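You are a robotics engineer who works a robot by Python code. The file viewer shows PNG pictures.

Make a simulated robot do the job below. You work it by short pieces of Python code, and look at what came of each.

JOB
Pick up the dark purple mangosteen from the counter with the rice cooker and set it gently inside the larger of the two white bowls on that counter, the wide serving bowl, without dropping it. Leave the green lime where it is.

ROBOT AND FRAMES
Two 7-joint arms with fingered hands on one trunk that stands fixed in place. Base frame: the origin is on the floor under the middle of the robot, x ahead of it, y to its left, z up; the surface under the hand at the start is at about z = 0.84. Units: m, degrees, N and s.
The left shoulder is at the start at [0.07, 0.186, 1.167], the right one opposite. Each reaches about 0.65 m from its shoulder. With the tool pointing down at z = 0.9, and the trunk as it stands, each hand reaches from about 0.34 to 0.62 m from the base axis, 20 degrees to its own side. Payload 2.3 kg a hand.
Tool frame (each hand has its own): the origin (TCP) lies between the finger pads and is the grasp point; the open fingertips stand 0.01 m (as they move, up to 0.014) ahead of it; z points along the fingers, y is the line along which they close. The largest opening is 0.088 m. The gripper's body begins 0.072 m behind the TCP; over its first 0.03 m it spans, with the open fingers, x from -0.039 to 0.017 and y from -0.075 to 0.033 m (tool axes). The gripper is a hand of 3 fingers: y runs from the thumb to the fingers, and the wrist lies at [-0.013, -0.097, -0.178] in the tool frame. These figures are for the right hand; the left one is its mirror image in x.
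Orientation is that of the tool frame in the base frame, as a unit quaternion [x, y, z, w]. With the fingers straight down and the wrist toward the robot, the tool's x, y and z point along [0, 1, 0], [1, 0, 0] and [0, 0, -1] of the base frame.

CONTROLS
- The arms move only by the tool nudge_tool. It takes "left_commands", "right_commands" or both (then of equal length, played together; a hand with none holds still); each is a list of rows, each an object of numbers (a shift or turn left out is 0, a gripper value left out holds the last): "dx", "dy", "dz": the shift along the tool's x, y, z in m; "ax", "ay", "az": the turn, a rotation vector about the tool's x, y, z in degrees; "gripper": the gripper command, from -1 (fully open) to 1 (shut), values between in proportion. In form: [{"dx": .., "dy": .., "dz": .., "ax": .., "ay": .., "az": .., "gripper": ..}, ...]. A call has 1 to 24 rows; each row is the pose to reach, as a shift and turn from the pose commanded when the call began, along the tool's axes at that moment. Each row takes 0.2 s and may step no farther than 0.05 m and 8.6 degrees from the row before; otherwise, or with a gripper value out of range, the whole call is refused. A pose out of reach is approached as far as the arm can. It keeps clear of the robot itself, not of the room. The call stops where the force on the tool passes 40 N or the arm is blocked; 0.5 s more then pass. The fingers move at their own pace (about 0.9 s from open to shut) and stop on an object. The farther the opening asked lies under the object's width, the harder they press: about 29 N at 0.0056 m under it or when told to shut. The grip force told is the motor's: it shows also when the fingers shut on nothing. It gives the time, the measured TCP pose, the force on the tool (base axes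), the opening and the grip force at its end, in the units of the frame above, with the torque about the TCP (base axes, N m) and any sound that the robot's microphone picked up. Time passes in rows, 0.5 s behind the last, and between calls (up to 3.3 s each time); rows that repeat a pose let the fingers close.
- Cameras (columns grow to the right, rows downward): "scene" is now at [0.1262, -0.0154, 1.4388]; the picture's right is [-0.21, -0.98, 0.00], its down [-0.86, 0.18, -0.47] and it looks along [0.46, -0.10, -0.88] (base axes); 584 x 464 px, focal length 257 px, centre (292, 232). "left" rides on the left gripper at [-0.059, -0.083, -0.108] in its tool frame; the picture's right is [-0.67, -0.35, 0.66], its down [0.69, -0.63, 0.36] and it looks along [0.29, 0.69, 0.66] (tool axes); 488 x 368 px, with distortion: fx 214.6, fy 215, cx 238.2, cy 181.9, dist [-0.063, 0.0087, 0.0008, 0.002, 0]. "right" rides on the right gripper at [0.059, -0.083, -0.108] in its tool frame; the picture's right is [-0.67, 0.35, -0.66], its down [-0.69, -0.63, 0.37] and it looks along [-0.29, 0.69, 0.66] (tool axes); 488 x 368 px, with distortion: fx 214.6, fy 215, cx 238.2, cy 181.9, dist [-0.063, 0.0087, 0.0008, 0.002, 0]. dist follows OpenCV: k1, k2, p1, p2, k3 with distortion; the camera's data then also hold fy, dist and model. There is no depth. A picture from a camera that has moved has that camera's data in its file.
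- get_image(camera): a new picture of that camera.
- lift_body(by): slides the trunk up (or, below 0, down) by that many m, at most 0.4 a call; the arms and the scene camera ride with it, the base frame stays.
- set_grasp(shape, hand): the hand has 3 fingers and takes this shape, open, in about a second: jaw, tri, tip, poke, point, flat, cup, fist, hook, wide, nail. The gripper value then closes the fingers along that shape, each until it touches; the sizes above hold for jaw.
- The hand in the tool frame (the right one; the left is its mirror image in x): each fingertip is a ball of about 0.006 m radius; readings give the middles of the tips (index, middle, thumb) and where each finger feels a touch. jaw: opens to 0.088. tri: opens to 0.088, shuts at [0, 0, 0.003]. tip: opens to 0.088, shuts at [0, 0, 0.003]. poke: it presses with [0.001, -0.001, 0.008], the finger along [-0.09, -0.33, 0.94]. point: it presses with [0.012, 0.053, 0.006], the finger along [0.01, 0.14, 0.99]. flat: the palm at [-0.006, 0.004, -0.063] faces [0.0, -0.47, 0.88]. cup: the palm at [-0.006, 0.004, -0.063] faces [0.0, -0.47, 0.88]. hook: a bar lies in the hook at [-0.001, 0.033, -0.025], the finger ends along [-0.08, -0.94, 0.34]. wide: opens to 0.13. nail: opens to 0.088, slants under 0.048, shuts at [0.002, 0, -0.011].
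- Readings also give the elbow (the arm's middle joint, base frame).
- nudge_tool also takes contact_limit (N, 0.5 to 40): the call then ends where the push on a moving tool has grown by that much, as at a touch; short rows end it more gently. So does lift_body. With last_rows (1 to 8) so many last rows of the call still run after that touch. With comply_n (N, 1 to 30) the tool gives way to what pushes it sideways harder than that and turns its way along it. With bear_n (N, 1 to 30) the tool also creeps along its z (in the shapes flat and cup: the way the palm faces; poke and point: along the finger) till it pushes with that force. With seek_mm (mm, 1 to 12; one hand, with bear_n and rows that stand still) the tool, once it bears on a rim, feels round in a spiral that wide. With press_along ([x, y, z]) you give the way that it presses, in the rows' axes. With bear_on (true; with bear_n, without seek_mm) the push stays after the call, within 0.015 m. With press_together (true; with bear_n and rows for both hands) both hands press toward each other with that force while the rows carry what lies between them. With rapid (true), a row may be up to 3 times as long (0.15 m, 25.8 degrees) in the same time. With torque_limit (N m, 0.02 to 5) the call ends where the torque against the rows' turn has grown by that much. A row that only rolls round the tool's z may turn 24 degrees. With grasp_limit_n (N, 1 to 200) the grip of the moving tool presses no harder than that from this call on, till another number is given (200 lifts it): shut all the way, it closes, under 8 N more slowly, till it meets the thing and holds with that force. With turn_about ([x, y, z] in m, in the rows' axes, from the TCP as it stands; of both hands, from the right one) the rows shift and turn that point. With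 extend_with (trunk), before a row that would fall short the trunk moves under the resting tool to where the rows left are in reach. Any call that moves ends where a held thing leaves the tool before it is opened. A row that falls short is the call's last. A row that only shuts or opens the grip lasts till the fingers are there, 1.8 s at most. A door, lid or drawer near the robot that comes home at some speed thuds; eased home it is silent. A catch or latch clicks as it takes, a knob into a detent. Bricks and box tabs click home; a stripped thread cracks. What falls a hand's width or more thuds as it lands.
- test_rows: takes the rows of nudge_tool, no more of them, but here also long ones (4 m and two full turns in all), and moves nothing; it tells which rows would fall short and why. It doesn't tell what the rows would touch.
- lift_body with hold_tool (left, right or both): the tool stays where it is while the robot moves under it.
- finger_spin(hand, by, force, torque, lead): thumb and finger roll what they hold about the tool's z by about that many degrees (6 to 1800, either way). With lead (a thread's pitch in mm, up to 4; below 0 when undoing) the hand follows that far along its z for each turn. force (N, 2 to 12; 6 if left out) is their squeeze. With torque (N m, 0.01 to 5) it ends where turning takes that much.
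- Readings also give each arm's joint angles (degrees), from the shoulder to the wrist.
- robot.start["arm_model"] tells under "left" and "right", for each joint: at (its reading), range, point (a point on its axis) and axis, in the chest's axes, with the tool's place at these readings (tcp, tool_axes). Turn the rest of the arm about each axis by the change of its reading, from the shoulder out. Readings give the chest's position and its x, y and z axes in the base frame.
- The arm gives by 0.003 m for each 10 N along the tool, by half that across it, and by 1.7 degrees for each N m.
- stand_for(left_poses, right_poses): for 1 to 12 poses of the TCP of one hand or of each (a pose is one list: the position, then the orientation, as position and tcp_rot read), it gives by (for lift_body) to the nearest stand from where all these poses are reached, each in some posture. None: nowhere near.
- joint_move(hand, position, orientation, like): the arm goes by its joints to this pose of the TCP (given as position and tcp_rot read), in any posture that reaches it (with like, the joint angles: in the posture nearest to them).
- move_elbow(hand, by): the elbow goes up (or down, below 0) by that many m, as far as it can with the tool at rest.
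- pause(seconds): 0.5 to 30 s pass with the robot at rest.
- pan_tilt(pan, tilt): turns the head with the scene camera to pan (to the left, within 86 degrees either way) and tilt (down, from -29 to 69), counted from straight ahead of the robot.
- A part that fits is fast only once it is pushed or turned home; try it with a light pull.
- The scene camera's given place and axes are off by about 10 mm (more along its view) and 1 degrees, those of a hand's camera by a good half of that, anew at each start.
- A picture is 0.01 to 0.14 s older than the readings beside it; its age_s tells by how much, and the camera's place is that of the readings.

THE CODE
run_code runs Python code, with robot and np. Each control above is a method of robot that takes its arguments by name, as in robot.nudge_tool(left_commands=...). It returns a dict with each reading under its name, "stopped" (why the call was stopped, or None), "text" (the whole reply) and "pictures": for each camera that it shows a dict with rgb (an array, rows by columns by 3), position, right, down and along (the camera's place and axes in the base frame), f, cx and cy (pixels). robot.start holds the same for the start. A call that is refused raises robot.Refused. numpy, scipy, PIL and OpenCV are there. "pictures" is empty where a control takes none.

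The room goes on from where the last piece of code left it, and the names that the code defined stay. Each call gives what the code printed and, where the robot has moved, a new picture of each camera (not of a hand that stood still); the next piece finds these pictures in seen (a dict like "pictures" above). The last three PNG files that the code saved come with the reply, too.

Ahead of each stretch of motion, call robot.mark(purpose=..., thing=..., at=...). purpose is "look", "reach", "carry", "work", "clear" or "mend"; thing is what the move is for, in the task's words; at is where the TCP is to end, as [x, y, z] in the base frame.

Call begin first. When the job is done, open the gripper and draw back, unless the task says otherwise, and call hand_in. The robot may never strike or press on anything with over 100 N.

Request:
begin()

```text
The code runs in /workdir/runs/start0.
clock: 0.0
left_position: [0.404, 0.1826, 1.1937]
left_tcp_rot: [0.707, 0.707, 0.0, 0.001]
left_ft_force: [-0.1, 0.1, 0.0]
left_torque: [-0.03, 0.0, 0.02]
left_width: 0.0876
left_finger_force: 0.0
left_shape: jaw
left_fingertips: [[-0.0045, 0.049, 0.0016], [0.0094, 0.049, 0.0026], [0.0003, -0.0511, 0.0017]]
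left_joint angles: [157.8, 45.0, 54.2, 103.1, 108.4, 73.3, -131.4]
left_elbow: [0.15, 0.3342, 1.3241]
right_position: [0.4022, -0.2108, 1.0687]
right_tcp_rot: [0.707, 0.708, 0.0, -0.001]
right_ft_force: [-0.1, 0.2, 0.5]
right_torque: [0.01, 0.02, -0.01]
right_width: 0.0874
right_finger_force: 0.0
right_shape: jaw
right_fingertips: [[0.0055, 0.0484, 0.0018], [-0.0088, 0.0498, 0.0027], [-0.0002, -0.0504, 0.0008]]
right_joint angles: [137.9, 63.2, 56.0, 123.9, 80.1, 67.1, -118.8]
right_elbow: [0.1605, -0.3813, 1.2496]
trunk travel left (down, up): [-0.725, 0.115]
chest position: [0.005, 0.0001, 1.1668]
chest axes: [[1.0, 0.0004, -0.0039], [-0.0004, 1.0, 0.0004], [0.0039, -0.0004, 1.0]]
head pan, tilt: [-11.9, 61.5]
at 0 s; pictures: scene, right, left
```

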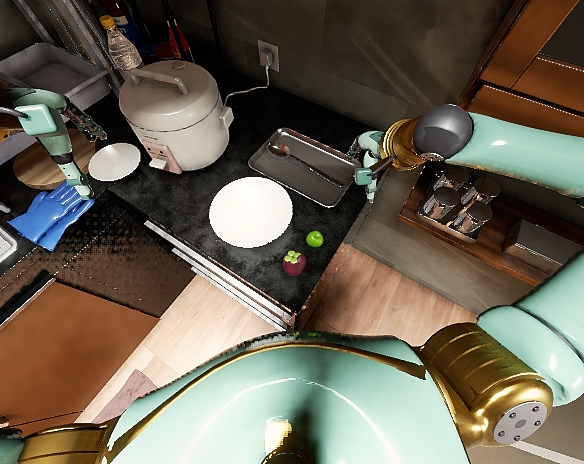

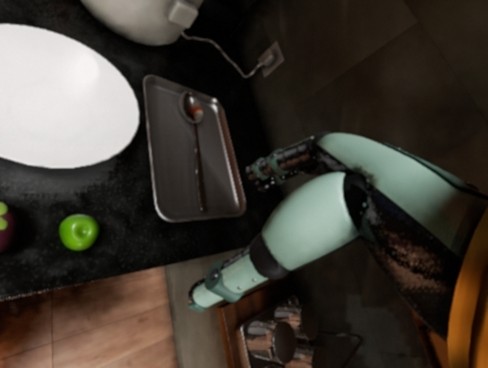

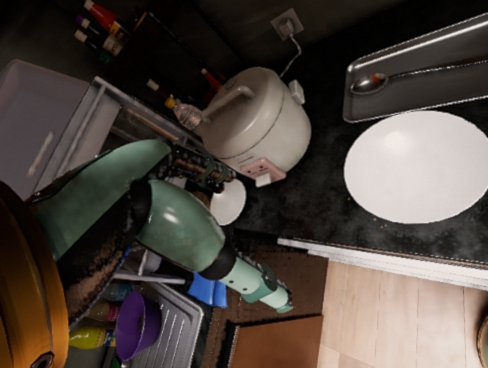

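```python
from PIL import Image
import numpy as np
P=robot.start['pictures']
for k,v in P.items():
    print(k,{a:(b if a!='rgb' else b.shape) for a,b in v.items()})
Image.fromarray(P['scene']['rgb']).crop((190,150,370,330)).resize((1080,1080),Image.LANCZOS).save('a.png')
Image.fromarray(P['right']['rgb']).resize((1464,1104),Image.LANCZOS).save('b.png')
Image.fromarray(P['left']['rgb']).resize((1464,1104),Image.LANCZOS).save('c.png')
print(robot.start['arm_model'])
```

```text
scene {'position': array([ 0.1262, -0.0154,  1.4388]), 'right': array([-2.054e-01, -9.787e-01,  4.000e-04]), 'down': array([-0.8619,  0.1807, -0.4737]), 'along': array([ 0.4635, -0.0976, -0.8807]), 'f': 257.4, 'cx': 292.0, 'cy': 232.0, 'age_s': 0.04, 'rgb': (464, 584, 3)}
right {'position': array([ 0.3186, -0.1515,  1.1764]), 'right': array([ 0.35  , -0.6707,  0.654 ]), 'down': array([-0.6285, -0.6858, -0.367 ]), 'along': array([ 0.6947, -0.2826, -0.6615]), 'f': 214.6, 'cx': 238.2, 'cy': 181.9, 'fy': 215.0, 'dist': array([-0.063 ,  0.0087,  0.0008,  0.002 ,  0.    ]), 'model': 'radial', 'age_s': 0.051, 'rgb': (368, 488, 3)}
left {'position': array([0.3227, 0.123 , 1.3029]), 'right': array([-0.3493, -0.6703, -0.6547]), 'down': array([-0.6314,  0.6847, -0.3642]), 'along': array([ 0.6925,  0.2862, -0.6624]), 'f': 214.6, 'cx': 238.2, 'cy': 181.9, 'fy': 215.0, 'dist': array([-0.063 ,  0.0087,  0.0008,  0.002 ,  0.    ]), 'model': 'radial', 'age_s': 0.023, 'rgb': (368, 488, 3)}
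{'left': {'at': [157.78, 44.99, 54.19, 103.05, 108.43, 73.3, -131.39], 'range': [[-66.0, 170.0], [-23.0, 147.0], [-147.0, 147.0], [2.0, 144.0], [-164.0, 164.0], [-115.0, 115.0], [-172.0, 172.0]], 'point': [[0.0655, 0.1327, -0.0001], [0.0655, 0.1864, -0.0001], [0.0837, 0.235, 0.0449], [0.1436, 0.335, 0.1571], [0.1992, 0.2994, 0.184], [0.2966, 0.1962, 0.2064], [0.33, 0.1962, 0.1627]], 'axis': [[0.0, -1.0, 0.0004], [-0.9272, 0.0002, 0.3746], [-0.2649, -0.7073, -0.6554], [0.5969, 0.4135, -0.6875], [-0.6779, 0.7183, -0.1566], [0.5958, 0.6616, 0.4554], [-0.6073, 0.0, 0.7945]], 'slides': [False, False, False, False, False, False, False], 'tcp': [0.3947, 0.1835, 0.0293], 'tool_axes': [[-0.0004, 1.0, -0.0003], [1.0, 0.0004, 0.0069], [0.0069, -0.0003, -1.0]]}, 'right': {'at': [137.94, 63.19, 56.02, 123.91, 80.14, 67.14, -118.77], 'range': [[-66.0, 170.0], [-23.0, 147.0], [-147.0, 147.0], [2.0, 144.0], [-164.0, 164.0], [-115.0, 115.0], [-172.0, 172.0]], 'point': [[0.0655, -0.1317, 0.0], [0.0655, -0.1855, 0.0], [0.0861, -0.2467, 0.0231], [0.1553, -0.381, 0.0811], [0.2124, -0.3387, 0.0872], [0.2968, -0.2226, 0.0815], [0.3302, -0.2225, 0.0378]], 'axis': [[0.0, -1.0, 0.0004], [0.7451, -0.0003, -0.667], [0.3008, -0.8924, 0.3364], [-0.2852, 0.2524, 0.9246], [0.5875, 0.8083, -0.0395], [-0.6973, 0.4809, -0.5315], [0.6066, 0.0009, -0.795]], 'slides': [False, False, False, False, False, False, False], 'tcp': [0.3947, -0.2097, -0.0957], 'tool_axes': [[-0.0009, 1.0, 0.0005], [1.0, 0.0009, 0.006], [0.006, 0.0005, -1.0]]}}
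at 0 s; pictures: a.png, b.png, c.png
```

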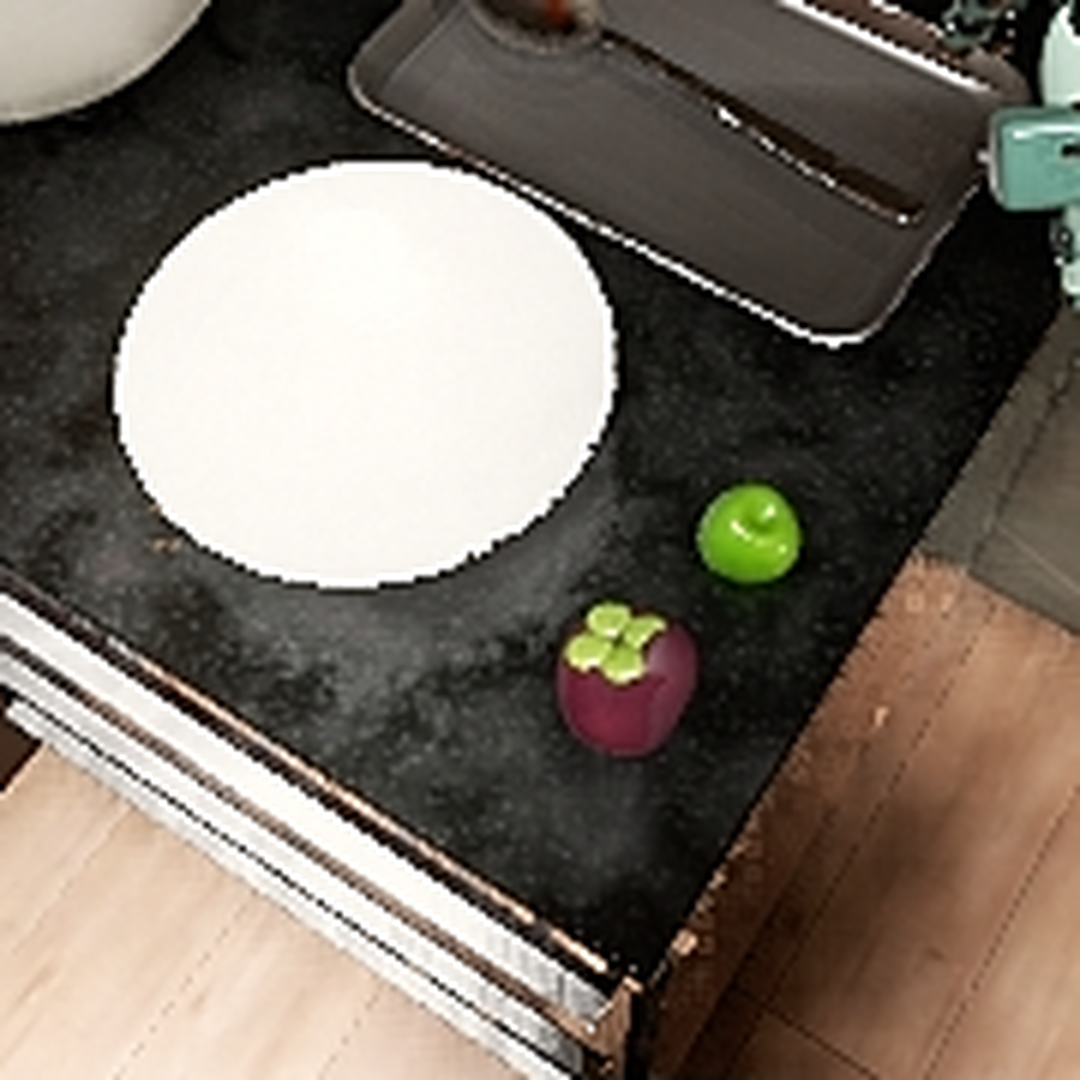

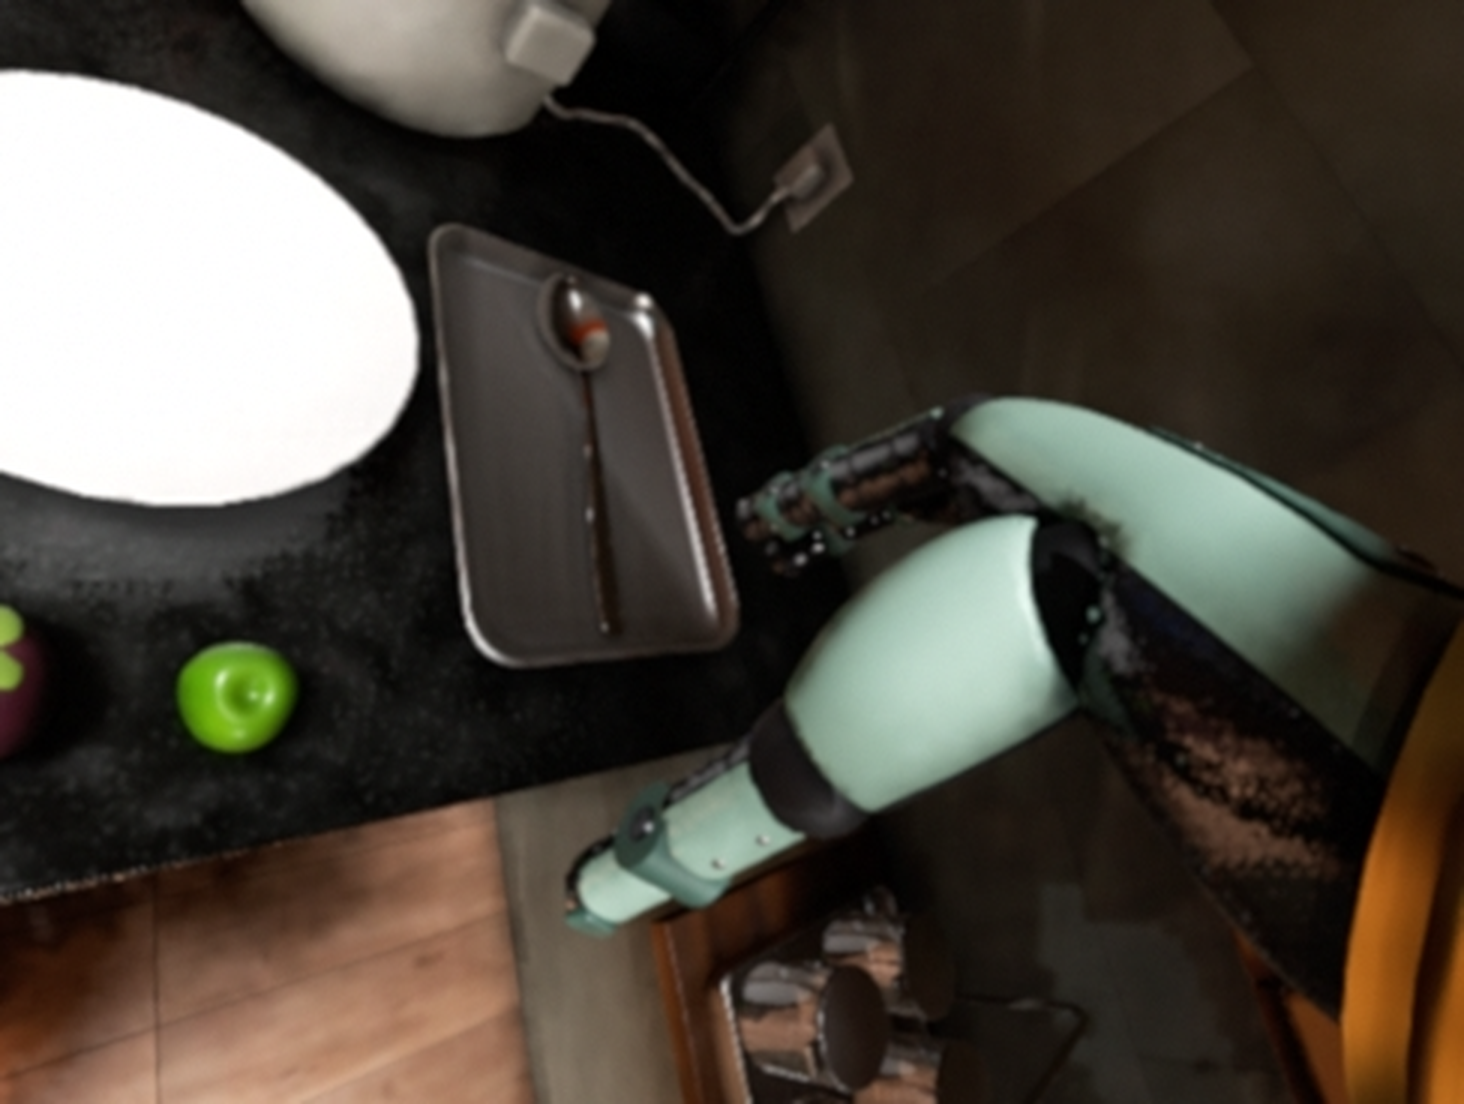

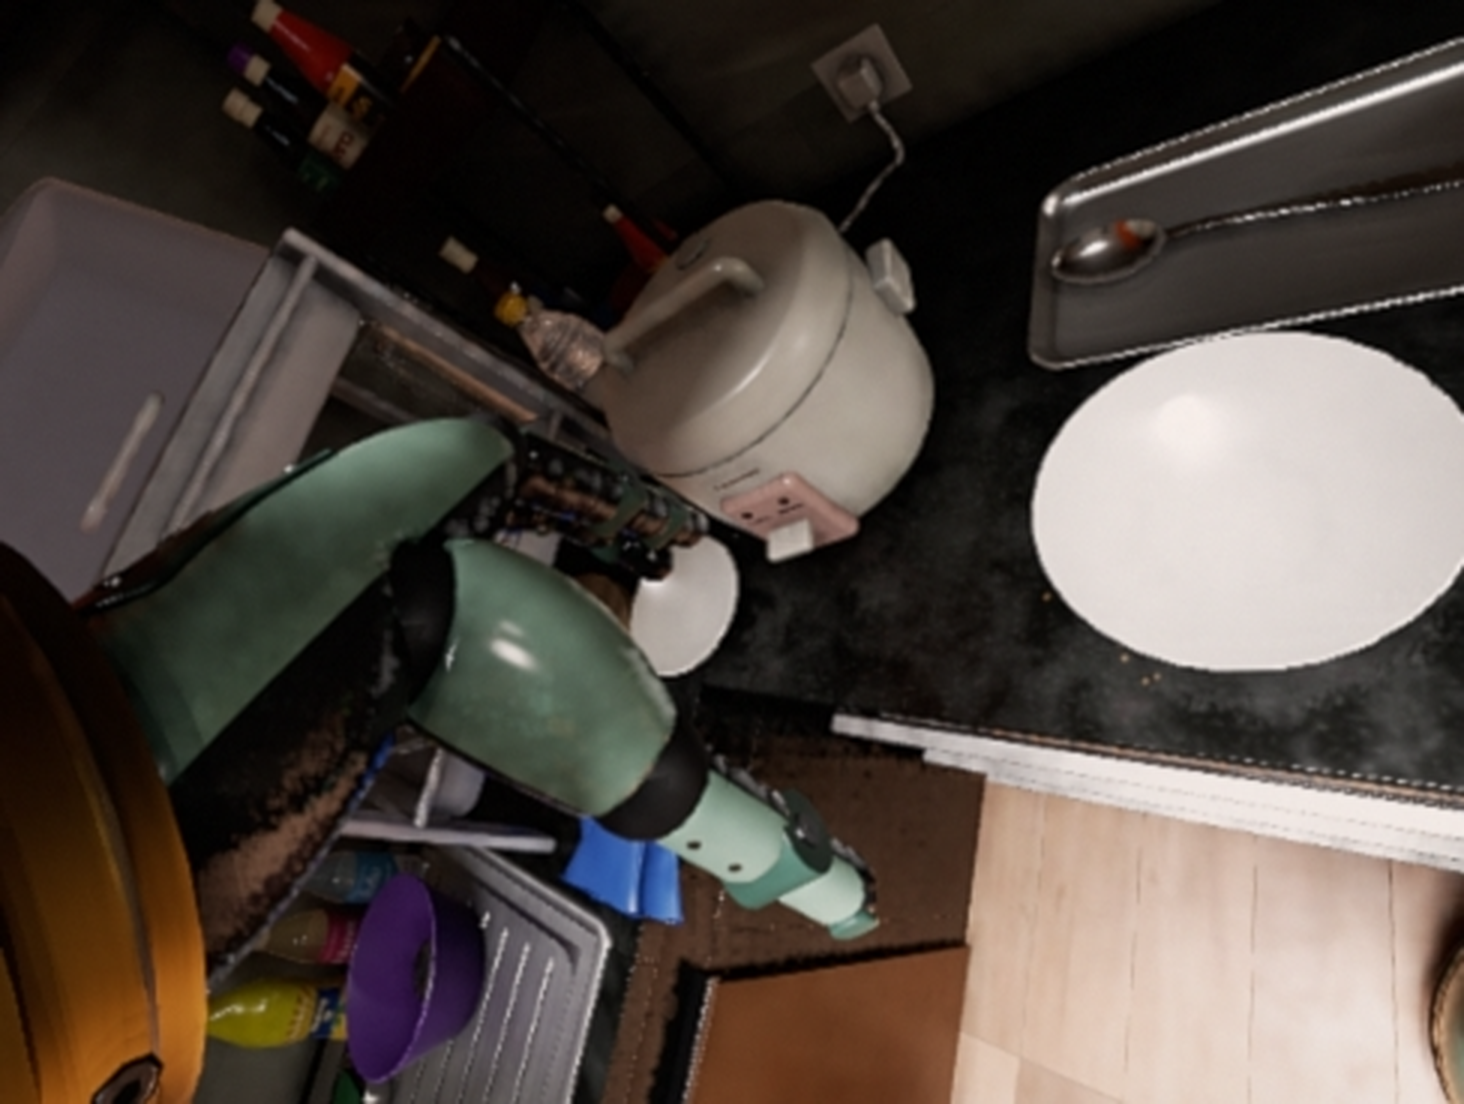

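```python
import cv2
from scipy.optimize import least_squares
from scipy.spatial.transform import Rotation as Rot
def ray(c,u,v):
    K=np.array([[c['f'],0,c['cx']],[0,c.get('fy',c['f']),c['cy']],[0,0,1.]])
    d=np.array(c.get('dist',np.zeros(5)),float)
    x,y=cv2.undistortPoints(np.array([[[u,v]]],float),K,d)[0,0]
    r=x*np.array(c['right'])+y*np.array(c['down'])+np.array(c['along'])
    return np.array(c['position']),r/np.linalg.norm(r)
def proj(c,p):
    p=np.atleast_2d(p)-c['position']
    q=np.stack([p@c['right'],p@c['down'],p@c['along']],1)
    K=np.array([[c['f'],0,c['cx']],[0,c.get('fy',c['f']),c['cy']],[0,0,1.]])
    d=np.array(c.get('dist',np.zeros(5)),float)
    return cv2.projectPoints(q,np.zeros(3),np.zeros(3),K,d)[0][:,0]
def onz(c,u,v,z):
    o,r=ray(c,u,v);return o+r*(z-o[2])/r[2]
def tri(rs):
    A=np.zeros((3,3));b=np.zeros(3)
    for o,r in rs:
        M=np.eye(3)-np.outer(r,r);A+=M;b+=M@o
    p=np.linalg.solve(A,b)
    return p,[np.linalg.norm(np.cross(p-o,r)) for o,r in rs]
S,R,L=P['scene'],P['right'],P['left']
def s(x,y): return (190+(x+.5)/6-.5,150+(y+.5)/6-.5)
def h(x,y): return ((x+.5)/3-.5,(y+.5)/3-.5)
print('lime',tri([ray(S,*s(749,534)),ray(R,*h(237,697))]))
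print('limetop',tri([ray(S,*s(762,515)),ray(R,*h(244,692))]))
print('spoon end',tri([ray(S,*s(912,215)),ray(R,*h(609,632))]))
print('tray corner',tri([ray(S,*s(840,343)),ray(R,*h(495,660))]))
print('tray corner2',tri([ray(S,*s(350,80)),ray(R,*h(436,235)),ray(L,*h(1038,360))]))
print('crumb',tri([ray(S,*s(160,543)),ray(L,*h(1150,680))]))
for z in (.86,.87,.88,.89): print(z,onz(S,*s(627,680),z),onz(S,*s(615,642),z+.03))
# rim
cont={}
for k,c,seed,th in (('scene',S,(251,212),170),('right',R,(50,100),170),('left',L,(420,165),130)):
    g=c['rgb'].min(2)
    m=(g>th).astype(np.uint8)
    m=cv2.morphologyEx(m,cv2.MORPH_OPEN,np.ones((5,5),np.uint8))
    n,lab=cv2.connectedComponents(m)
    mm=(lab==lab[seed[1],seed[0]]).astype(np.uint8)
    cc=max(cv2.findContours(mm,cv2.RETR_EXTERNAL,cv2.CHAIN_APPROX_NONE)[0],key=len)[:,0]
    cc=cc[(cc[:,0]>2)&(cc[:,0]<g.shape[1]-3)]
    cont[k]=cc[::4]
def res(x,keys):
    out=[]
    for k in keys:
        pts=np.array([onz(P[k],u,v,x[2]) for u,v in cont[k]])
        out+=list(np.hypot(pts[:,0]-x[0],pts[:,1]-x[1])-x[3])
    return np.array(out)
for keys in (['scene','right','left'],['scene','right'],['right','left'],['scene','left']):
    r=least_squares(res,[.45,0,.9,.1],args=(keys,));print(keys,r.x,np.std(r.fun))
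```

```text
lime (array([ 0.38639065, -0.13055745,  0.88092047]), [np.float64(0.005750356921985348), np.float64(0.0057503569219852675)])
limetop (array([ 0.38398671, -0.13279553,  0.90196918]), [np.float64(0.0049640927720957136), np.float64(0.004964092772095733)])
spoon end (array([ 0.53418264, -0.24689865,  0.86873936]), [np.float64(0.00761490182932384), np.float64(0.007614901829323824)])
tray corner (array([ 0.48390516, -0.20375106,  0.85050504]), [np.float64(0.009596536486810338), np.float64(0.009596536486810277)])
tray corner2 (array([ 0.67171446, -0.00252906,  0.86405145]), [np.float64(0.008733816628612851), np.float64(0.006046886923203867), np.float64(0.003124927021090906)])
crumb (array([0.43781607, 0.10962326, 0.87433405]), [np.float64(0.0020455947476349192), np.float64(0.002045594747634978)])
0.86 [ 0.34739594 -0.06714248  0.86      ] [ 0.35208559 -0.06320604  0.89      ]
0.87 [ 0.34357431 -0.06624852  0.87      ] [ 0.3479696  -0.06233494  0.9       ]
0.88 [ 0.33975268 -0.06535456  0.88      ] [ 0.34385361 -0.06146384  0.91      ]
0.89 [ 0.33593105 -0.0644606   0.89      ] [ 0.33973762 -0.06059273  0.92      ]
['scene', 'right', 'left'] [0.48868259 0.01070916 0.89813746 0.10321799] 0.003453516202866955
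['scene', 'right'] [0.49493919 0.0119997  0.89211845 0.10502357] 0.0035067696370758676
['right', 'left'] [0.48579701 0.01014718 0.89828261 0.10340982] 0.001264481526973619
['scene', 'left'] [0.480038   0.0145118  0.91667864 0.09856744] 0.0025789370039847534
at 0 s; pictures: none, as the robot has not moved
```

```python
from scipy.spatial.transform import Slerp
R0=Rot.from_matrix(np.array([[0,1,0],[1,0,0],[0,0,-1.]]).T)
def ori(yaw,tilt=0): return Rot.from_euler('z',yaw,degrees=True)*R0*Rot.from_euler('x',tilt,degrees=True)
cur=[np.array(robot.start['right_position']),Rot.from_quat(robot.start['right_tcp_rot'])]
def row(p,r,g=None,base=None):
    p0,r0=base or cur
    d=r0.inv().apply(np.array(p)-p0);a=(r0.inv()*r).as_rotvec(degrees=True)
    o=dict(zip(('dx','dy','dz','ax','ay','az'),map(float,[*d,*a])))
    if g is not None:o['gripper']=float(g)
    return o
M=np.array([.344,-.066,.868]);B=np.array([.487,.010,.875])
for yaw,yb in ((90,55),(80,45),(70,40),(-15,10)):
    rows=[row(M+[0,0,.11],ori(yaw)),row(M,ori(yaw)),row(M+[0,0,.10],ori(yaw)),row(B+[0,0,.10],ori(yb)),row(B,ori(yb))]
    print(yaw,yb,robot.test_rows(right_commands=rows)['text'])
```

```text
90 55 right hand would fall short: row 1, 2, 3, 4, 5 (row 1: joint 7 at its end (1 is at the shoulder); short by 0.07 m and 36.0 degrees; another posture of the arm reaches the last pose; with extend_with the robot looks for a place from which the rows are in reach)
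right fingertips at the last pose, as now bent (base frame): [[0.511, 0.053, 0.873], [0.523, 0.046, 0.872], [0.458, -0.03, 0.874]]
80 45 right hand would fall short: row 1, 2, 3, 4 (row 1: joint 7 at its end (1 is at the shoulder); short by 0.05 m and 23.0 degrees; another posture of the arm reaches the last pose; with extend_with the robot looks for a place from which the rows are in reach)
right fingertips at the last pose, as now bent (base frame): [[0.518, 0.049, 0.873], [0.528, 0.039, 0.872], [0.451, -0.025, 0.874]]
70 40 right hand would fall short: row 1, 2, 4 (row 1: joint 7 at its end (1 is at the shoulder); short by 0.013 m and 6.0 degrees; another posture of the arm reaches the last pose; with extend_with the robot looks for a place from which the rows are in reach)
right fingertips at the last pose, as now bent (base frame): [[0.521, 0.046, 0.873], [0.531, 0.036, 0.872], [0.448, -0.022, 0.874]]
-15 10 every row is in reach
right fingertips at the last pose, as now bent (base frame): [[0.534, 0.024, 0.873], [0.538, 0.01, 0.872], [0.437, 0.002, 0.874]]
at 0 s; pictures: scene
```

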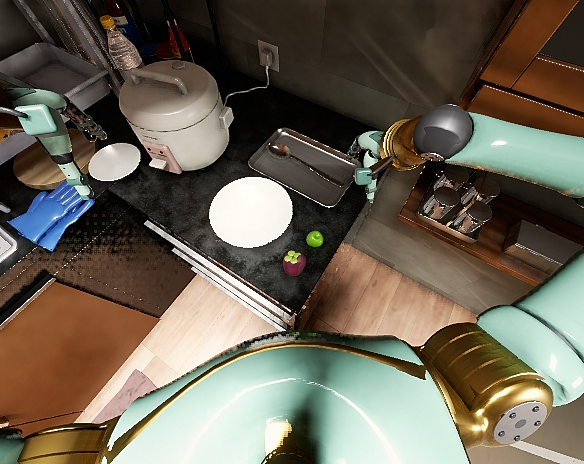

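```python
AM=robot.start['arm_model']['right']
cp=np.array(robot.start['chest position']);ca=np.array(robot.start['chest axes']).T
def fk(q):
    Rr=np.eye(3);t=np.zeros(3);pts=[]
    for i in range(7):
        a=np.array(AM['axis'][i]);a=a/np.linalg.norm(a);p=np.array(AM['point'][i])
        pts.append(ca@(Rr@p+t)+cp)
        Ri=Rot.from_rotvec(a*np.radians(q[i]-AM['at'][i])).as_matrix()
        t=t+Rr@(p-Ri@p);Rr=Rr@Ri
    return ca@(Rr@np.array(AM['tcp'])+t)+cp, Rot.from_matrix(ca@Rr@np.array(AM['tool_axes']).T),pts
lo,hi=np.array(AM['range']).T
def ik(p,r,q0):
    def f(q):
        a,b,_=fk(q);return np.r_[(a-p)*1000,(b*r.inv()).as_rotvec(degrees=True)*3,(q-q0)*.02]
    o=least_squares(f,np.clip(q0,lo+4,hi-4),bounds=(lo+3,hi-3));return o.x,np.linalg.norm(o.fun[:6])
q0=np.array(AM['at'])
for yaw in (-20,0,30,50,60,70,80,90):
    for z in (.11,0):
        q,e=ik(M+[0,0,z],ori(yaw),q0);print(yaw,z,q.round(0),round(e,1),fk(q)[2][3].round(2))
def path(p0,r0,p1,r1,n):
    sl=Slerp([0,1],Rot.concatenate([r0,r1]))
    return [(p0+(p1-p0)*t,sl(t)) for t in np.linspace(0,1,n+1)[1:]]
for yaw,tilt in ((60,0),(70,0),(70,-15),(70,15),(80,-15),(80,15),(90,-20)):
    ps=path(*cur,M+[0,0,.1],ori(yaw,tilt),11)+path(M+[0,0,.1],ori(yaw,tilt),M,ori(yaw,tilt),4)
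    print(yaw,tilt,robot.test_rows(right_commands=[row(*a) for a in ps])['text'].split('\n')[0])
```

```text
-20 0.11 [116.  16.  64. 130.  70.  85. -45.] 0.0 [ 0.28 -0.23  1.26]
-20 0 [ 87.  15.  59. 121.  43.  91. -43.] 0.0 [ 0.3  -0.23  1.14]
0 0.11 [114.  27.  64. 136.  58.  78. -64.] 0.0 [ 0.27 -0.27  1.24]
0 0 [ 86.  25.  58. 127.  30.  81. -62.] 0.0 [ 0.28 -0.27  1.14]
30 0.11 [ 113.   42.   62.  137.   54.   56. -101.] 0.0 [ 0.24 -0.32  1.23]
30 0 [ 86.  39.  58. 127.  24.  55. -95.] 0.0 [ 0.26 -0.31  1.14]
50 0.11 [ 116.   46.   57.  131.   67.   39. -134.] 0.0 [ 0.23 -0.34  1.23]
50 0 [  89.   43.   57.  122.   35.   36. -122.] 0.0 [ 0.25 -0.33  1.15]
60 0.11 [ 115.   48.   58.  127.   81.   35. -157.] 0.0 [ 0.23 -0.34  1.23]
60 0 [  93.   42.   53.  118.   46.   26. -139.] 0.0 [ 0.25 -0.33  1.16]
70 0.11 [ 123.   43.   48.  126.   90.   25. -169.] 9.9 [ 0.23 -0.33  1.25]
70 0 [ 101.   36.   42.  113.   63.   12. -157.] 0.0 [ 0.26 -0.31  1.19]
80 0.11 [ 140.   16.   17.  117.   37.  -22. -112.] 0.0 [ 0.23 -0.24  1.32]
80 0 [ 111.   22.   25.  108.   46.   -8. -137.] 0.0 [ 0.28 -0.26  1.22]
90 0.11 [ 137.   15.   18.  111.   29.  -30. -112.] 0.0 [ 0.24 -0.24  1.32]
90 0 [ 112.   17.   22.  103.   35.  -18. -131.] 0.0 [ 0.28 -0.24  1.23]
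60 0 every row is in reach
70 0 right hand would fall short: row 11, 12 (row 11: joint 7 at its end (1 is at the shoulder); short by 0.011 m and 5.0 degrees; another posture of the arm reaches the last pose; with extend_with the robot looks for a place from which the rows are in reach)
70 -15 every row is in reach
70 15 right hand would fall short: row 11, 12 (row 11: joint 7 at its end (1 is at the shoulder); short by 0.005 m and 2.0 degrees; another posture of the arm reaches the last pose; with extend_with the robot looks for a place from which the rows are in reach)
80 -15 every row is in reach
80 15 right hand would fall short: row 9, 10, 11, 12, 13, 14, 15 (row 9: joint 7 at its end (1 is at the shoulder); short by 0.006 m and 3.0 degrees; another posture of the arm reaches the last pose; with extend_with the robot looks for a place from which the rows are in reach)
90 -20 right hand would fall short: row 7, 8, 9, 10, 11, 12, 13 (row 7: joint 7 at its end (1 is at the shoulder); short by 0.011 m and 8.0 degrees; another posture of the arm reaches the last pose; with extend_with the robot looks for a place from which the rows are in reach)
at 0 s; pictures: scene
```

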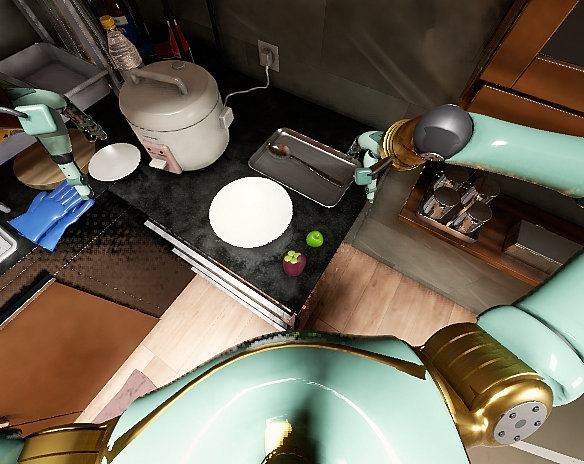

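```python
def gv(w): return 1-2*w/.088
def bez(pts,r0,r1,n,g=None):
    pts=[np.array(p,float) for p in pts]
    sl=Slerp([0,1],Rot.concatenate([r0,r1]));out=[]
    for u in np.linspace(0,1,n+1)[1:]:
        t=.35*u+.65*(3*u*u-2*u**3);q=pts
        while len(q)>1:q=[a+(b-a)*t for a,b in zip(q,q[1:])]
        out.append((q[0],sl(min(t,1.)),g))
    return out
def go(ps,**kw):
    global cur
    o=robot.nudge_tool(right_commands=[row(*a) for a in ps],**kw)
    if o['stopped'] is None: cur=[np.array(ps[-1][0]),ps[-1][1]]
    else: cur=[np.array(o['right_position']),Rot.from_quat(o['right_tcp_rot'])]
    print(o['text']);return o
H=np.array([.344,-.066,.955])
ps=bez([cur[0],[.35,-.08,1.03],H],cur[1],ori(-18),9,gv(.078))
t=robot.test_rows(right_commands=[row(*a) for a in ps])['text'];print(t)
if t.startswith('every row'):
    robot.mark(purpose='reach',thing='mangosteen',at=H.tolist())
    o=go(ps)
```

```text
every row is in reach
right fingertips at the last pose, as now bent (base frame): [[0.392, -0.076, 0.953], [0.388, -0.089, 0.952], [0.296, -0.05, 0.954]]
clock: 2.4
left_position: [0.4043, 0.1838, 1.1939]
left_tcp_rot: [0.707, 0.707, 0.0, 0.0]
left_ft_force: [-0.1, 0.6, 0.2]
left_torque: [0.0, -0.03, 0.02]
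left_width: 0.0876
left_finger_force: 0.1
left_shape: jaw
left_fingertips: [[-0.0045, 0.049, 0.0016], [0.0094, 0.049, 0.0026], [0.0003, -0.0511, 0.0017]]
left_joint angles: [157.9, 44.8, 54.3, 102.8, 108.7, 73.6, -131.5]
left_elbow: [0.1471, 0.3325, 1.325]
right_position: [0.3446, -0.0653, 0.9552]
right_tcp_rot: [0.81, 0.586, -0.001, 0.0]
right_ft_force: [0.6, 0.3, -0.9]
right_torque: [-0.01, 0.0, 0.01]
right_width: 0.0792
right_finger_force: 0.1
right_shape: jaw
right_fingertips: [[0.005, 0.045, 0.0038], [-0.0085, 0.0447, 0.0029], [0.0013, -0.0456, 0.0026]]
right_joint angles: [114.8, 14.0, 58.7, 131.4, 64.7, 82.1, -41.4]
right_elbow: [0.282, -0.2235, 1.2499]
right joints allow a turn about the tool's z of: [300.0, -270.0]
trunk travel left (down, up): [-0.725, 0.115]
chest position: [0.0057, 0.0023, 1.1662]
chest axes: [[1.0, 0.0, -0.0043], [0.0, 1.0, -0.0012], [0.0043, 0.0012, 1.0]]
head pan, tilt: [-11.9, 61.5]
at 2 s; pictures: scene, right
```

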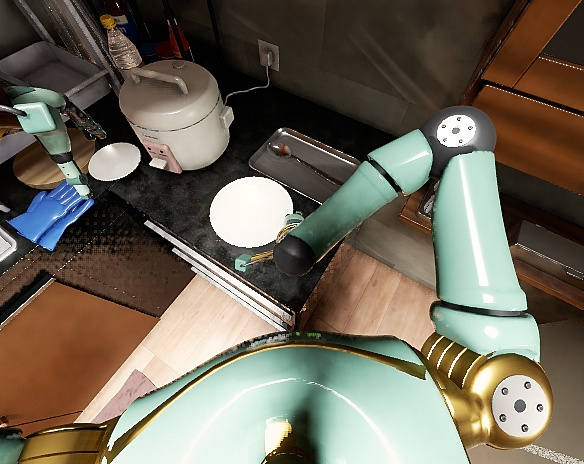

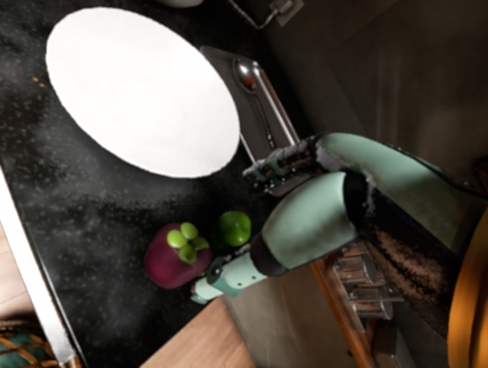

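```python
R2=seen['right'];print({a:b for a,b in R2.items() if a!='rgb'})
im=(255*(R2['rgb']/255.)**.65).astype(np.uint8)
big=cv2.resize(im[150:330,120:300],(1080,1080),interpolation=cv2.INTER_CUBIC)
tp=np.array(o['right_position']);tr=Rot.from_quat(o['right_tcp_rot'])
for f in o['right_fingertips']:
    u,v=proj(R2,tp+tr.apply(f))[0]
    cv2.circle(big,(int((u-120+.5)*6),int((v-150+.5)*6)),5,(255,255,0),-1)
Image.fromarray(big).save('a.png')
im=(255*(R['rgb']/255.)**.65).astype(np.uint8)
Image.fromarray(cv2.resize(im[170:290,0:120],(960,960),interpolation=cv2.INTER_CUBIC)).save('b.png')
def outline(c,seed,th):
    g=c['rgb'].min(2);m=cv2.morphologyEx((g>th).astype(np.uint8),cv2.MORPH_OPEN,np.ones((5,5),np.uint8))
    n,lab=cv2.connectedComponents(m);mm=(lab==lab[seed[1],seed[0]]).astype(np.uint8)
    return max(cv2.findContours(mm,cv2.RETR_EXTERNAL,cv2.CHAIN_APPROX_NONE)[0],key=len)[:,0][::4]
P=dict(P);P['r2']=R2;cont['r2']=outline(R2,(140,90),170)
for keys in (['r2','right'],['r2','right','left'],['r2','left']):
    r=least_squares(res,[.45,0,.9,.1],args=(keys,));print(keys,r.x,np.std(r.fun))
```

```text
{'position': array([0.2815, 0.0164, 1.0613]), 'right': array([ 0.1253, -0.7437,  0.6568]), 'down': array([-0.8131, -0.4563, -0.3615]), 'along': array([ 0.5684, -0.4887, -0.6618]), 'f': 214.6, 'cx': 238.2, 'cy': 181.9, 'fy': 215.0, 'dist': array([-0.063 ,  0.0087,  0.0008,  0.002 ,  0.    ]), 'model': 'radial', 'age_s': 0.021}
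['r2', 'right'] [0.48726954 0.01013489 0.89501755 0.10490558] 0.001491510573584603
['r2', 'right', 'left'] [0.4863192  0.00989406 0.89596366 0.10405638] 0.001517832517168454
['r2', 'left'] [0.48582882 0.00922466 0.89557749 0.10380211] 0.0010085906502262667
at 2 s; pictures: a.png, b.png
```

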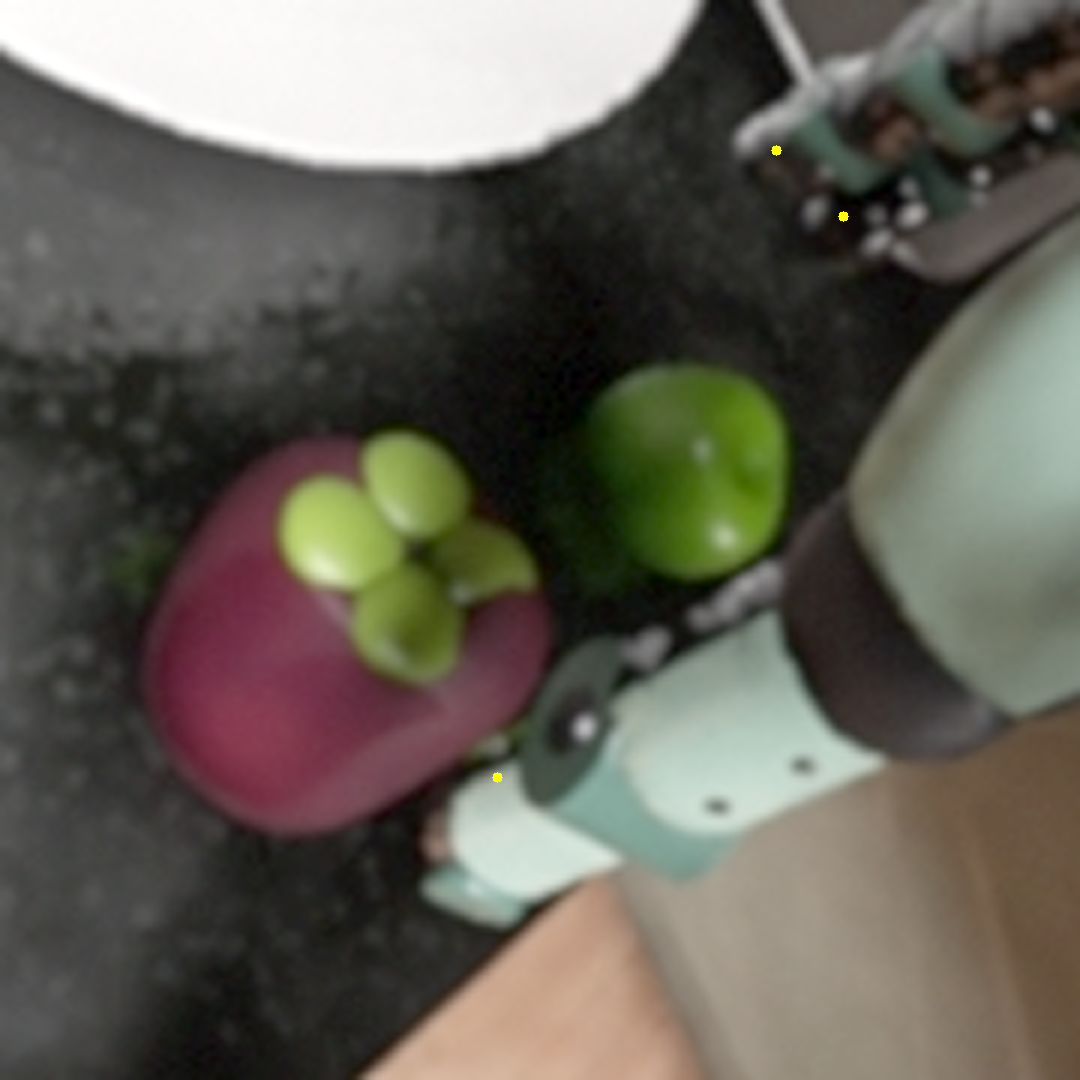

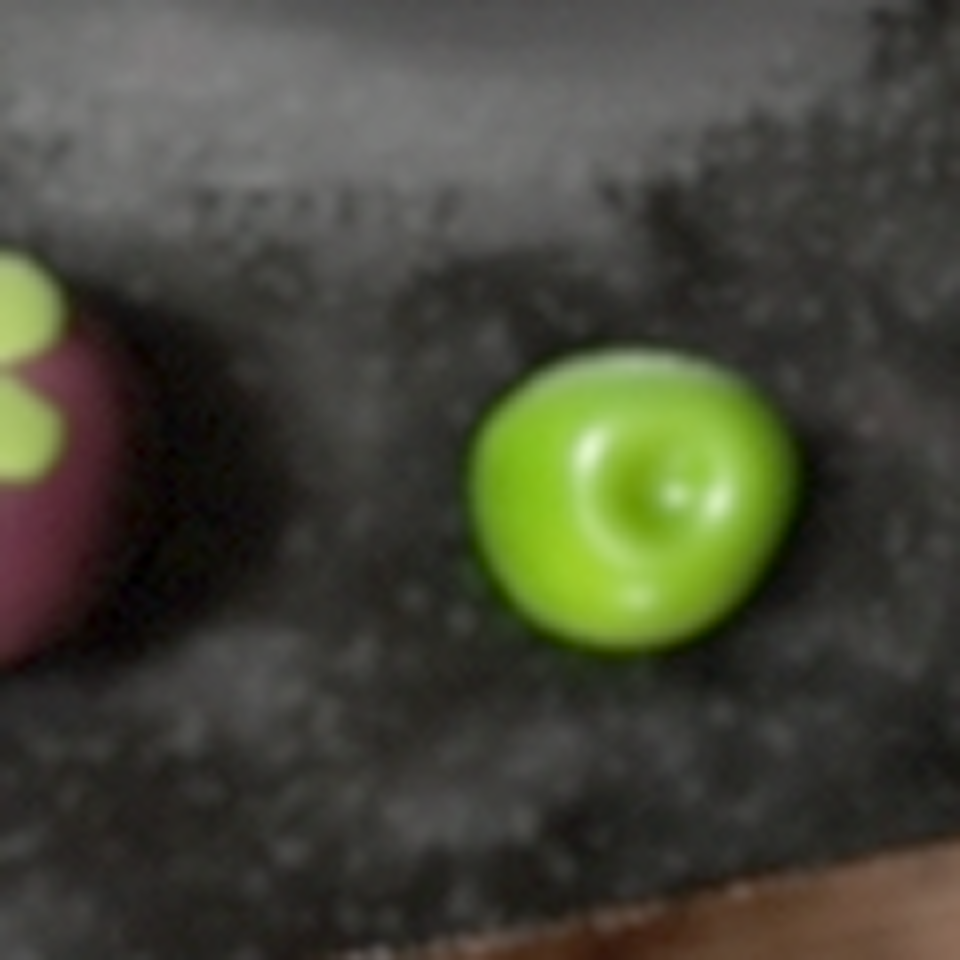

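```python
def a2(x,y): return (120+(x+.5)/6-.5,150+(y+.5)/6-.5)
def b2(x,y): return ((x+.5)/8-.5,170+(y+.5)/8-.5)
print('lime',tri([ray(R2,*a2(685,470)),ray(R,*b2(632,498))]))
print('calyx',tri([ray(R2,*a2(415,552)),ray(S,*s(617,641))]))
print('mango',tri([ray(R2,*a2(345,638)),ray(S,*s(627,683))]))
mo={'r2':[a2(*p) for p in [(325,436),(260,460),(200,525),(160,600),(143,665),(160,735),(215,800),(290,833),(360,820),(440,775),(520,705),(550,640),(540,595)]],
    'scene':[s(*p) for p in [(556,680),(562,715),(585,745),(620,757),(655,748),(682,715),(698,672),(690,636),(662,615),(566,635)]],
    'right':[b2(*p) for p in [(75,300),(120,360),(135,440),(115,530),(70,610),(10,665)]]}
lo_={'r2':[a2(*p) for p in [(680,364),(620,380),(585,430),(600,510),(650,568),(700,580),(760,550),(790,470),(770,400)]],
    'scene':[s(*p) for p in [(750,484),(712,502),(697,540),(715,574),(750,584),(790,568),(802,535),(785,498)]],
    'right':[b2(*p) for p in [(630,346),(520,380),(468,480),(510,590),(620,652),(730,615),(800,480),(760,390)]]}
def adj(c,d):
    c=dict(c);A=np.array([c['right'],c['down'],c['along']]).T
    c['position']=c['position']+A@d[:3];A=A@Rot.from_rotvec(d[3:],degrees=True).as_matrix()
    c['right'],c['down'],c['along']=A.T;return c
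def ell(c,pts,cen,ax,yaw):
    T=np.diag(1/np.array(ax))@Rot.from_euler('z',-yaw,degrees=True).as_matrix();out=[]
    for u,v in pts:
        o_,r=ray(c,u,v);a=T@(o_-cen);b=T@r;b/=np.linalg.norm(b)
        out.append((np.linalg.norm(np.cross(a,b))-1)*np.mean(ax))
    return out
def cams(x): return {'scene':adj(S,x[0:6]),'right':adj(R,x[6:12]),'r2':adj(R2,x[6:12]),'left':adj(L,x[12:18])}
def F(x):
    C=cams(x);out=list(x[0:3]/.008)+list(x[3:6]/.7)+list(x[6:9]/.004)+list(x[9:12]/.4)+list(x[12:15]/.004)+list(x[15:18]/.4)
    b=x[18:22]
    for k in C:
        pts=np.array([onz(C[k],u,v,b[2]) for u,v in cont[k][::3]])
        out+=list((np.hypot(pts[:,0]-b[0],pts[:,1]-b[1])-b[3])/.002)
    for k in mo: out+=list(np.array(ell(C[k],mo[k],x[22:25],x[25:28],x[28]))/.001)
    for k in lo_: out+=list(np.array(ell(C[k],lo_[k],x[29:32],[x[32],x[32],x[33]],0))/.001)
    out+=[(x[27]-.027)/.004,(x[33]-x[32])/.003]
    for obs,j in (({'scene':s(617,641),'r2':a2(415,552)},34),({'scene':s(912,215),'right':h(609,632)},37),({'scene':s(165,545),'left':h(1150,680),'r2':(37,81)},40)):
        for k,uv in obs.items(): out+=list((proj(C[k],x[j:j+3])[0]-uv)/1.)
    return np.array(out)
x0=np.r_[np.zeros(18),.486,.01,.896,.104,.344,-.066,.868,.03,.026,.027,-20,.39,-.13,.86,.02,.02,.35,-.06,.9,.53,-.25,.85,.45,.11,.84]
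r=least_squares(F,x0,x_scale='jac');x=r.x
np.set_printoptions(precision=4,suppress=True)
print(np.std(r.fun));print(x[:18].reshape(3,6));print('bowl',x[18:22]);print('mango',x[22:29]);print('lime',x[29:34]);print(x[34:].reshape(3,3))
C=cams(x)
for f in o['right_fingertips']: print((proj(C['r2'],tp+tr.apply(f))[0]-[120,150]+.5)*6)
```

```text
lime (array([ 0.38529152, -0.13367301,  0.86320322]), [np.float64(0.0008319300709626708), np.float64(0.0008319300709626799)])
calyx (array([ 0.34074628, -0.0617173 ,  0.90392714]), [np.float64(0.005482941327019266), np.float64(0.005482941327019303)])
mango (array([ 0.33041022, -0.06266117,  0.88806009]), [np.float64(0.004993528961061097), np.float64(0.004993528961061292)])
0.5976204328092544
[[ 0.0004  0.0045 -0.0073 -0.6662  0.6195  0.1438]
 [-0.0017  0.0011  0.0013 -0.1876  0.0572 -0.6438]
 [-0.0007  0.0015 -0.0022 -0.1001  0.1205  0.0559]]
bowl [0.4854 0.0088 0.8906 0.1044]
mango [  0.3305  -0.0695   0.8681   0.0298   0.0282   0.0306 -36.7947]
lime [ 0.3851 -0.1359  0.8604  0.0221  0.0197]
[[ 0.3392 -0.0682  0.8862]
 [ 0.5352 -0.2562  0.8526]
 [ 0.4429  0.1106  0.8375]]
[789.1674 139.3988]
[855.0572 206.5036]
[507.0891 765.8701]
at 2 s; pictures: none, as the robot has not moved
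```

```python
G=np.array([.333,-.070,.867])
ps=bez([cur[0],[.333,-.070,.935],[.333,-.070,.91],G],cur[1],ori(-12),8,gv(.083))
t=robot.test_rows(right_commands=[row(*a) for a in ps])['text'];print(t)
if t.startswith('every row'):
    robot.mark(purpose='reach',thing='mangosteen',at=G.tolist())
    o=go(ps)
```

```text
every row is in reach
right fingertips at the last pose, as now bent (base frame): [[0.378, -0.074, 0.863], [0.375, -0.088, 0.864], [0.288, -0.06, 0.864]]
clock: 5.0
left_position: [0.4044, 0.184, 1.1938]
left_tcp_rot: [0.707, 0.707, 0.0, 0.0]
left_ft_force: [-0.5, -0.5, 0.4]
left_torque: [-0.01, 0.01, 0.0]
left_width: 0.0876
left_finger_force: 0.0
left_shape: jaw
left_fingertips: [[-0.0045, 0.049, 0.0016], [0.0094, 0.049, 0.0026], [0.0003, -0.0511, 0.0017]]
left_joint angles: [157.9, 44.8, 54.3, 102.7, 108.7, 73.6, -131.5]
left_elbow: [0.1471, 0.3325, 1.325]
right_position: [0.3338, -0.0677, 0.867]
right_tcp_rot: [0.778, 0.628, 0.001, 0.003]
right_ft_force: [0.5, -0.7, 0.3]
right_torque: [0.0, -0.01, -0.03]
right_width: 0.0836
right_finger_force: 0.0
right_shape: jaw
right_fingertips: [[0.0046, 0.0439, 0.0039], [-0.0091, 0.0471, 0.0034], [0.0003, -0.0479, 0.002]]
right_joint angles: [99.7, 8.3, 44.5, 127.5, 42.4, 79.5, -33.2]
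right_elbow: [0.2972, -0.2007, 1.1876]
right joints allow a turn about the tool's z of: [270.0, -260.0]
trunk travel left (down, up): [-0.725, 0.115]
chest position: [0.0057, 0.0024, 1.1662]
chest axes: [[1.0, 0.0, -0.0043], [0.0, 1.0, -0.0013], [0.0043, 0.0013, 1.0]]
head pan, tilt: [-11.9, 61.5]
at 5 s; pictures: scene, right
```

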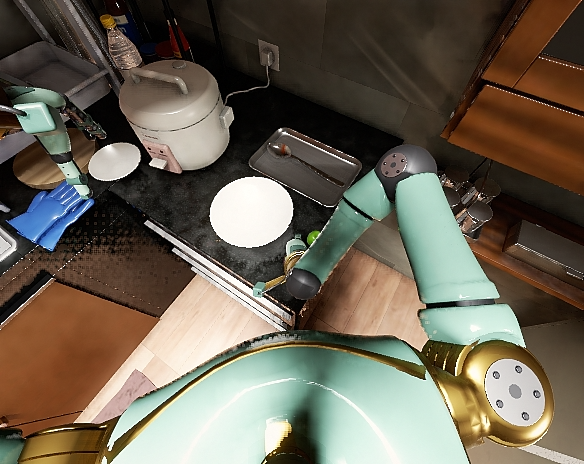

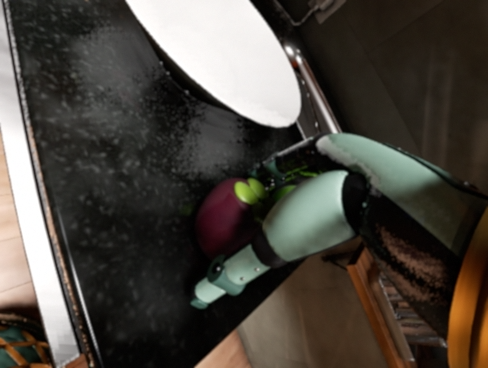

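```python
R3=seen['right']
im=(255*(R3['rgb']/255.)**.6).astype(np.uint8)
big=cv2.resize(im[140:320,160:340],(1080,1080),interpolation=cv2.INTER_CUBIC)
tp=np.array(o['right_position']);tr=Rot.from_quat(o['right_tcp_rot'])
c3=adj(R3,x[6:12])
def dot(p,col,r=4):
    u,v=proj(c3,p)[0];cv2.circle(big,(int((u-160+.5)*6),int((v-140+.5)*6)),r,col,-1)
for f in o['right_fingertips']: dot(tp+tr.apply(f),(255,255,0))
dot(tp,(0,255,255));dot(x[22:25],(255,0,0))
d=x[22:25]-c3['position'];d/=np.linalg.norm(d);e1=np.cross(d,[0,0,1]);e1/=np.linalg.norm(e1);e2=np.cross(d,e1)
for a in np.linspace(0,6.28,40): dot(x[22:25]+.0295*(np.cos(a)*e1+np.sin(a)*e2),(255,255,255),2)
Image.fromarray(big).save('a.png')
```

```text
at 5 s; pictures: a.png
```

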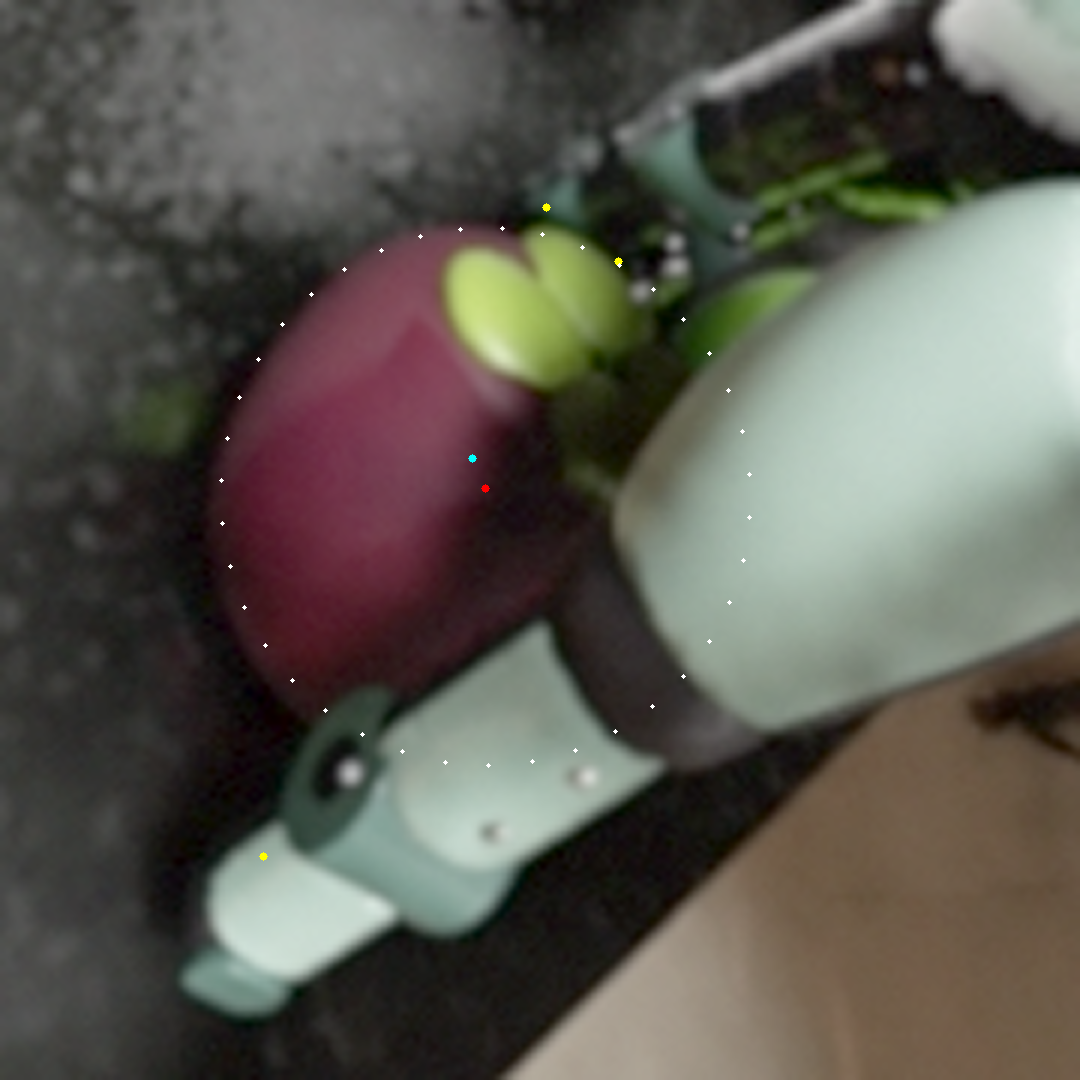

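```python
robot.mark(purpose='reach',thing='mangosteen',at=G.tolist())
o=go([(cur[0],cur[1],1.0)],grasp_limit_n=14)
```

```text
clock: 7.1
left_position: [0.4043, 0.1839, 1.1939]
left_tcp_rot: [0.707, 0.707, 0.0, 0.0]
left_ft_force: [0.6, 0.0, 0.7]
left_mean force: [0.03, -0.07, 0.2]
left_torque: [0.0, -0.02, 0.01]
left_width: 0.0876
left_finger_force: 0.0
left_shape: jaw
left_fingertips: [[-0.0045, 0.049, 0.0016], [0.0094, 0.049, 0.0026], [0.0003, -0.0511, 0.0017]]
left_joint angles: [157.8, 44.7, 54.3, 102.7, 108.7, 73.5, -131.5]
left_elbow: [0.1471, 0.3325, 1.325]
right_position: [0.3335, -0.0677, 0.8671]
right_tcp_rot: [0.778, 0.628, 0.001, 0.001]
right_ft_force: [-0.9, 0.3, 0.6]
right_mean force: [0.04, 0.03, 0.07]
right_torque: [0.02, 0.01, 0.01]
right_width: 0.0592
right_finger_force: 14.3
right_shape: jaw
right_fingertips: [[0.0049, 0.0422, 0.0046], [-0.0092, 0.0343, 0.0034], [0.0006, -0.0281, 0.0027]]
right_touch: [-, [-0.0093, 0.0299, 0.0033], [0.0005, -0.0251, 0.0038]]
right_joint angles: [99.7, 8.3, 44.5, 127.5, 42.5, 79.4, -33.2]
right_elbow: [0.2972, -0.2007, 1.1876]
right joints allow a turn about the tool's z of: [270.0, -260.0]
trunk travel left (down, up): [-0.725, 0.115]
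chest position: [0.0054, 0.0025, 1.1663]
chest axes: [[1.0, 0.0, -0.004], [0.0, 1.0, -0.0014], [0.004, 0.0014, 1.0]]
head pan, tilt: [-11.9, 61.5]
at 7 s; pictures: scene, right
```

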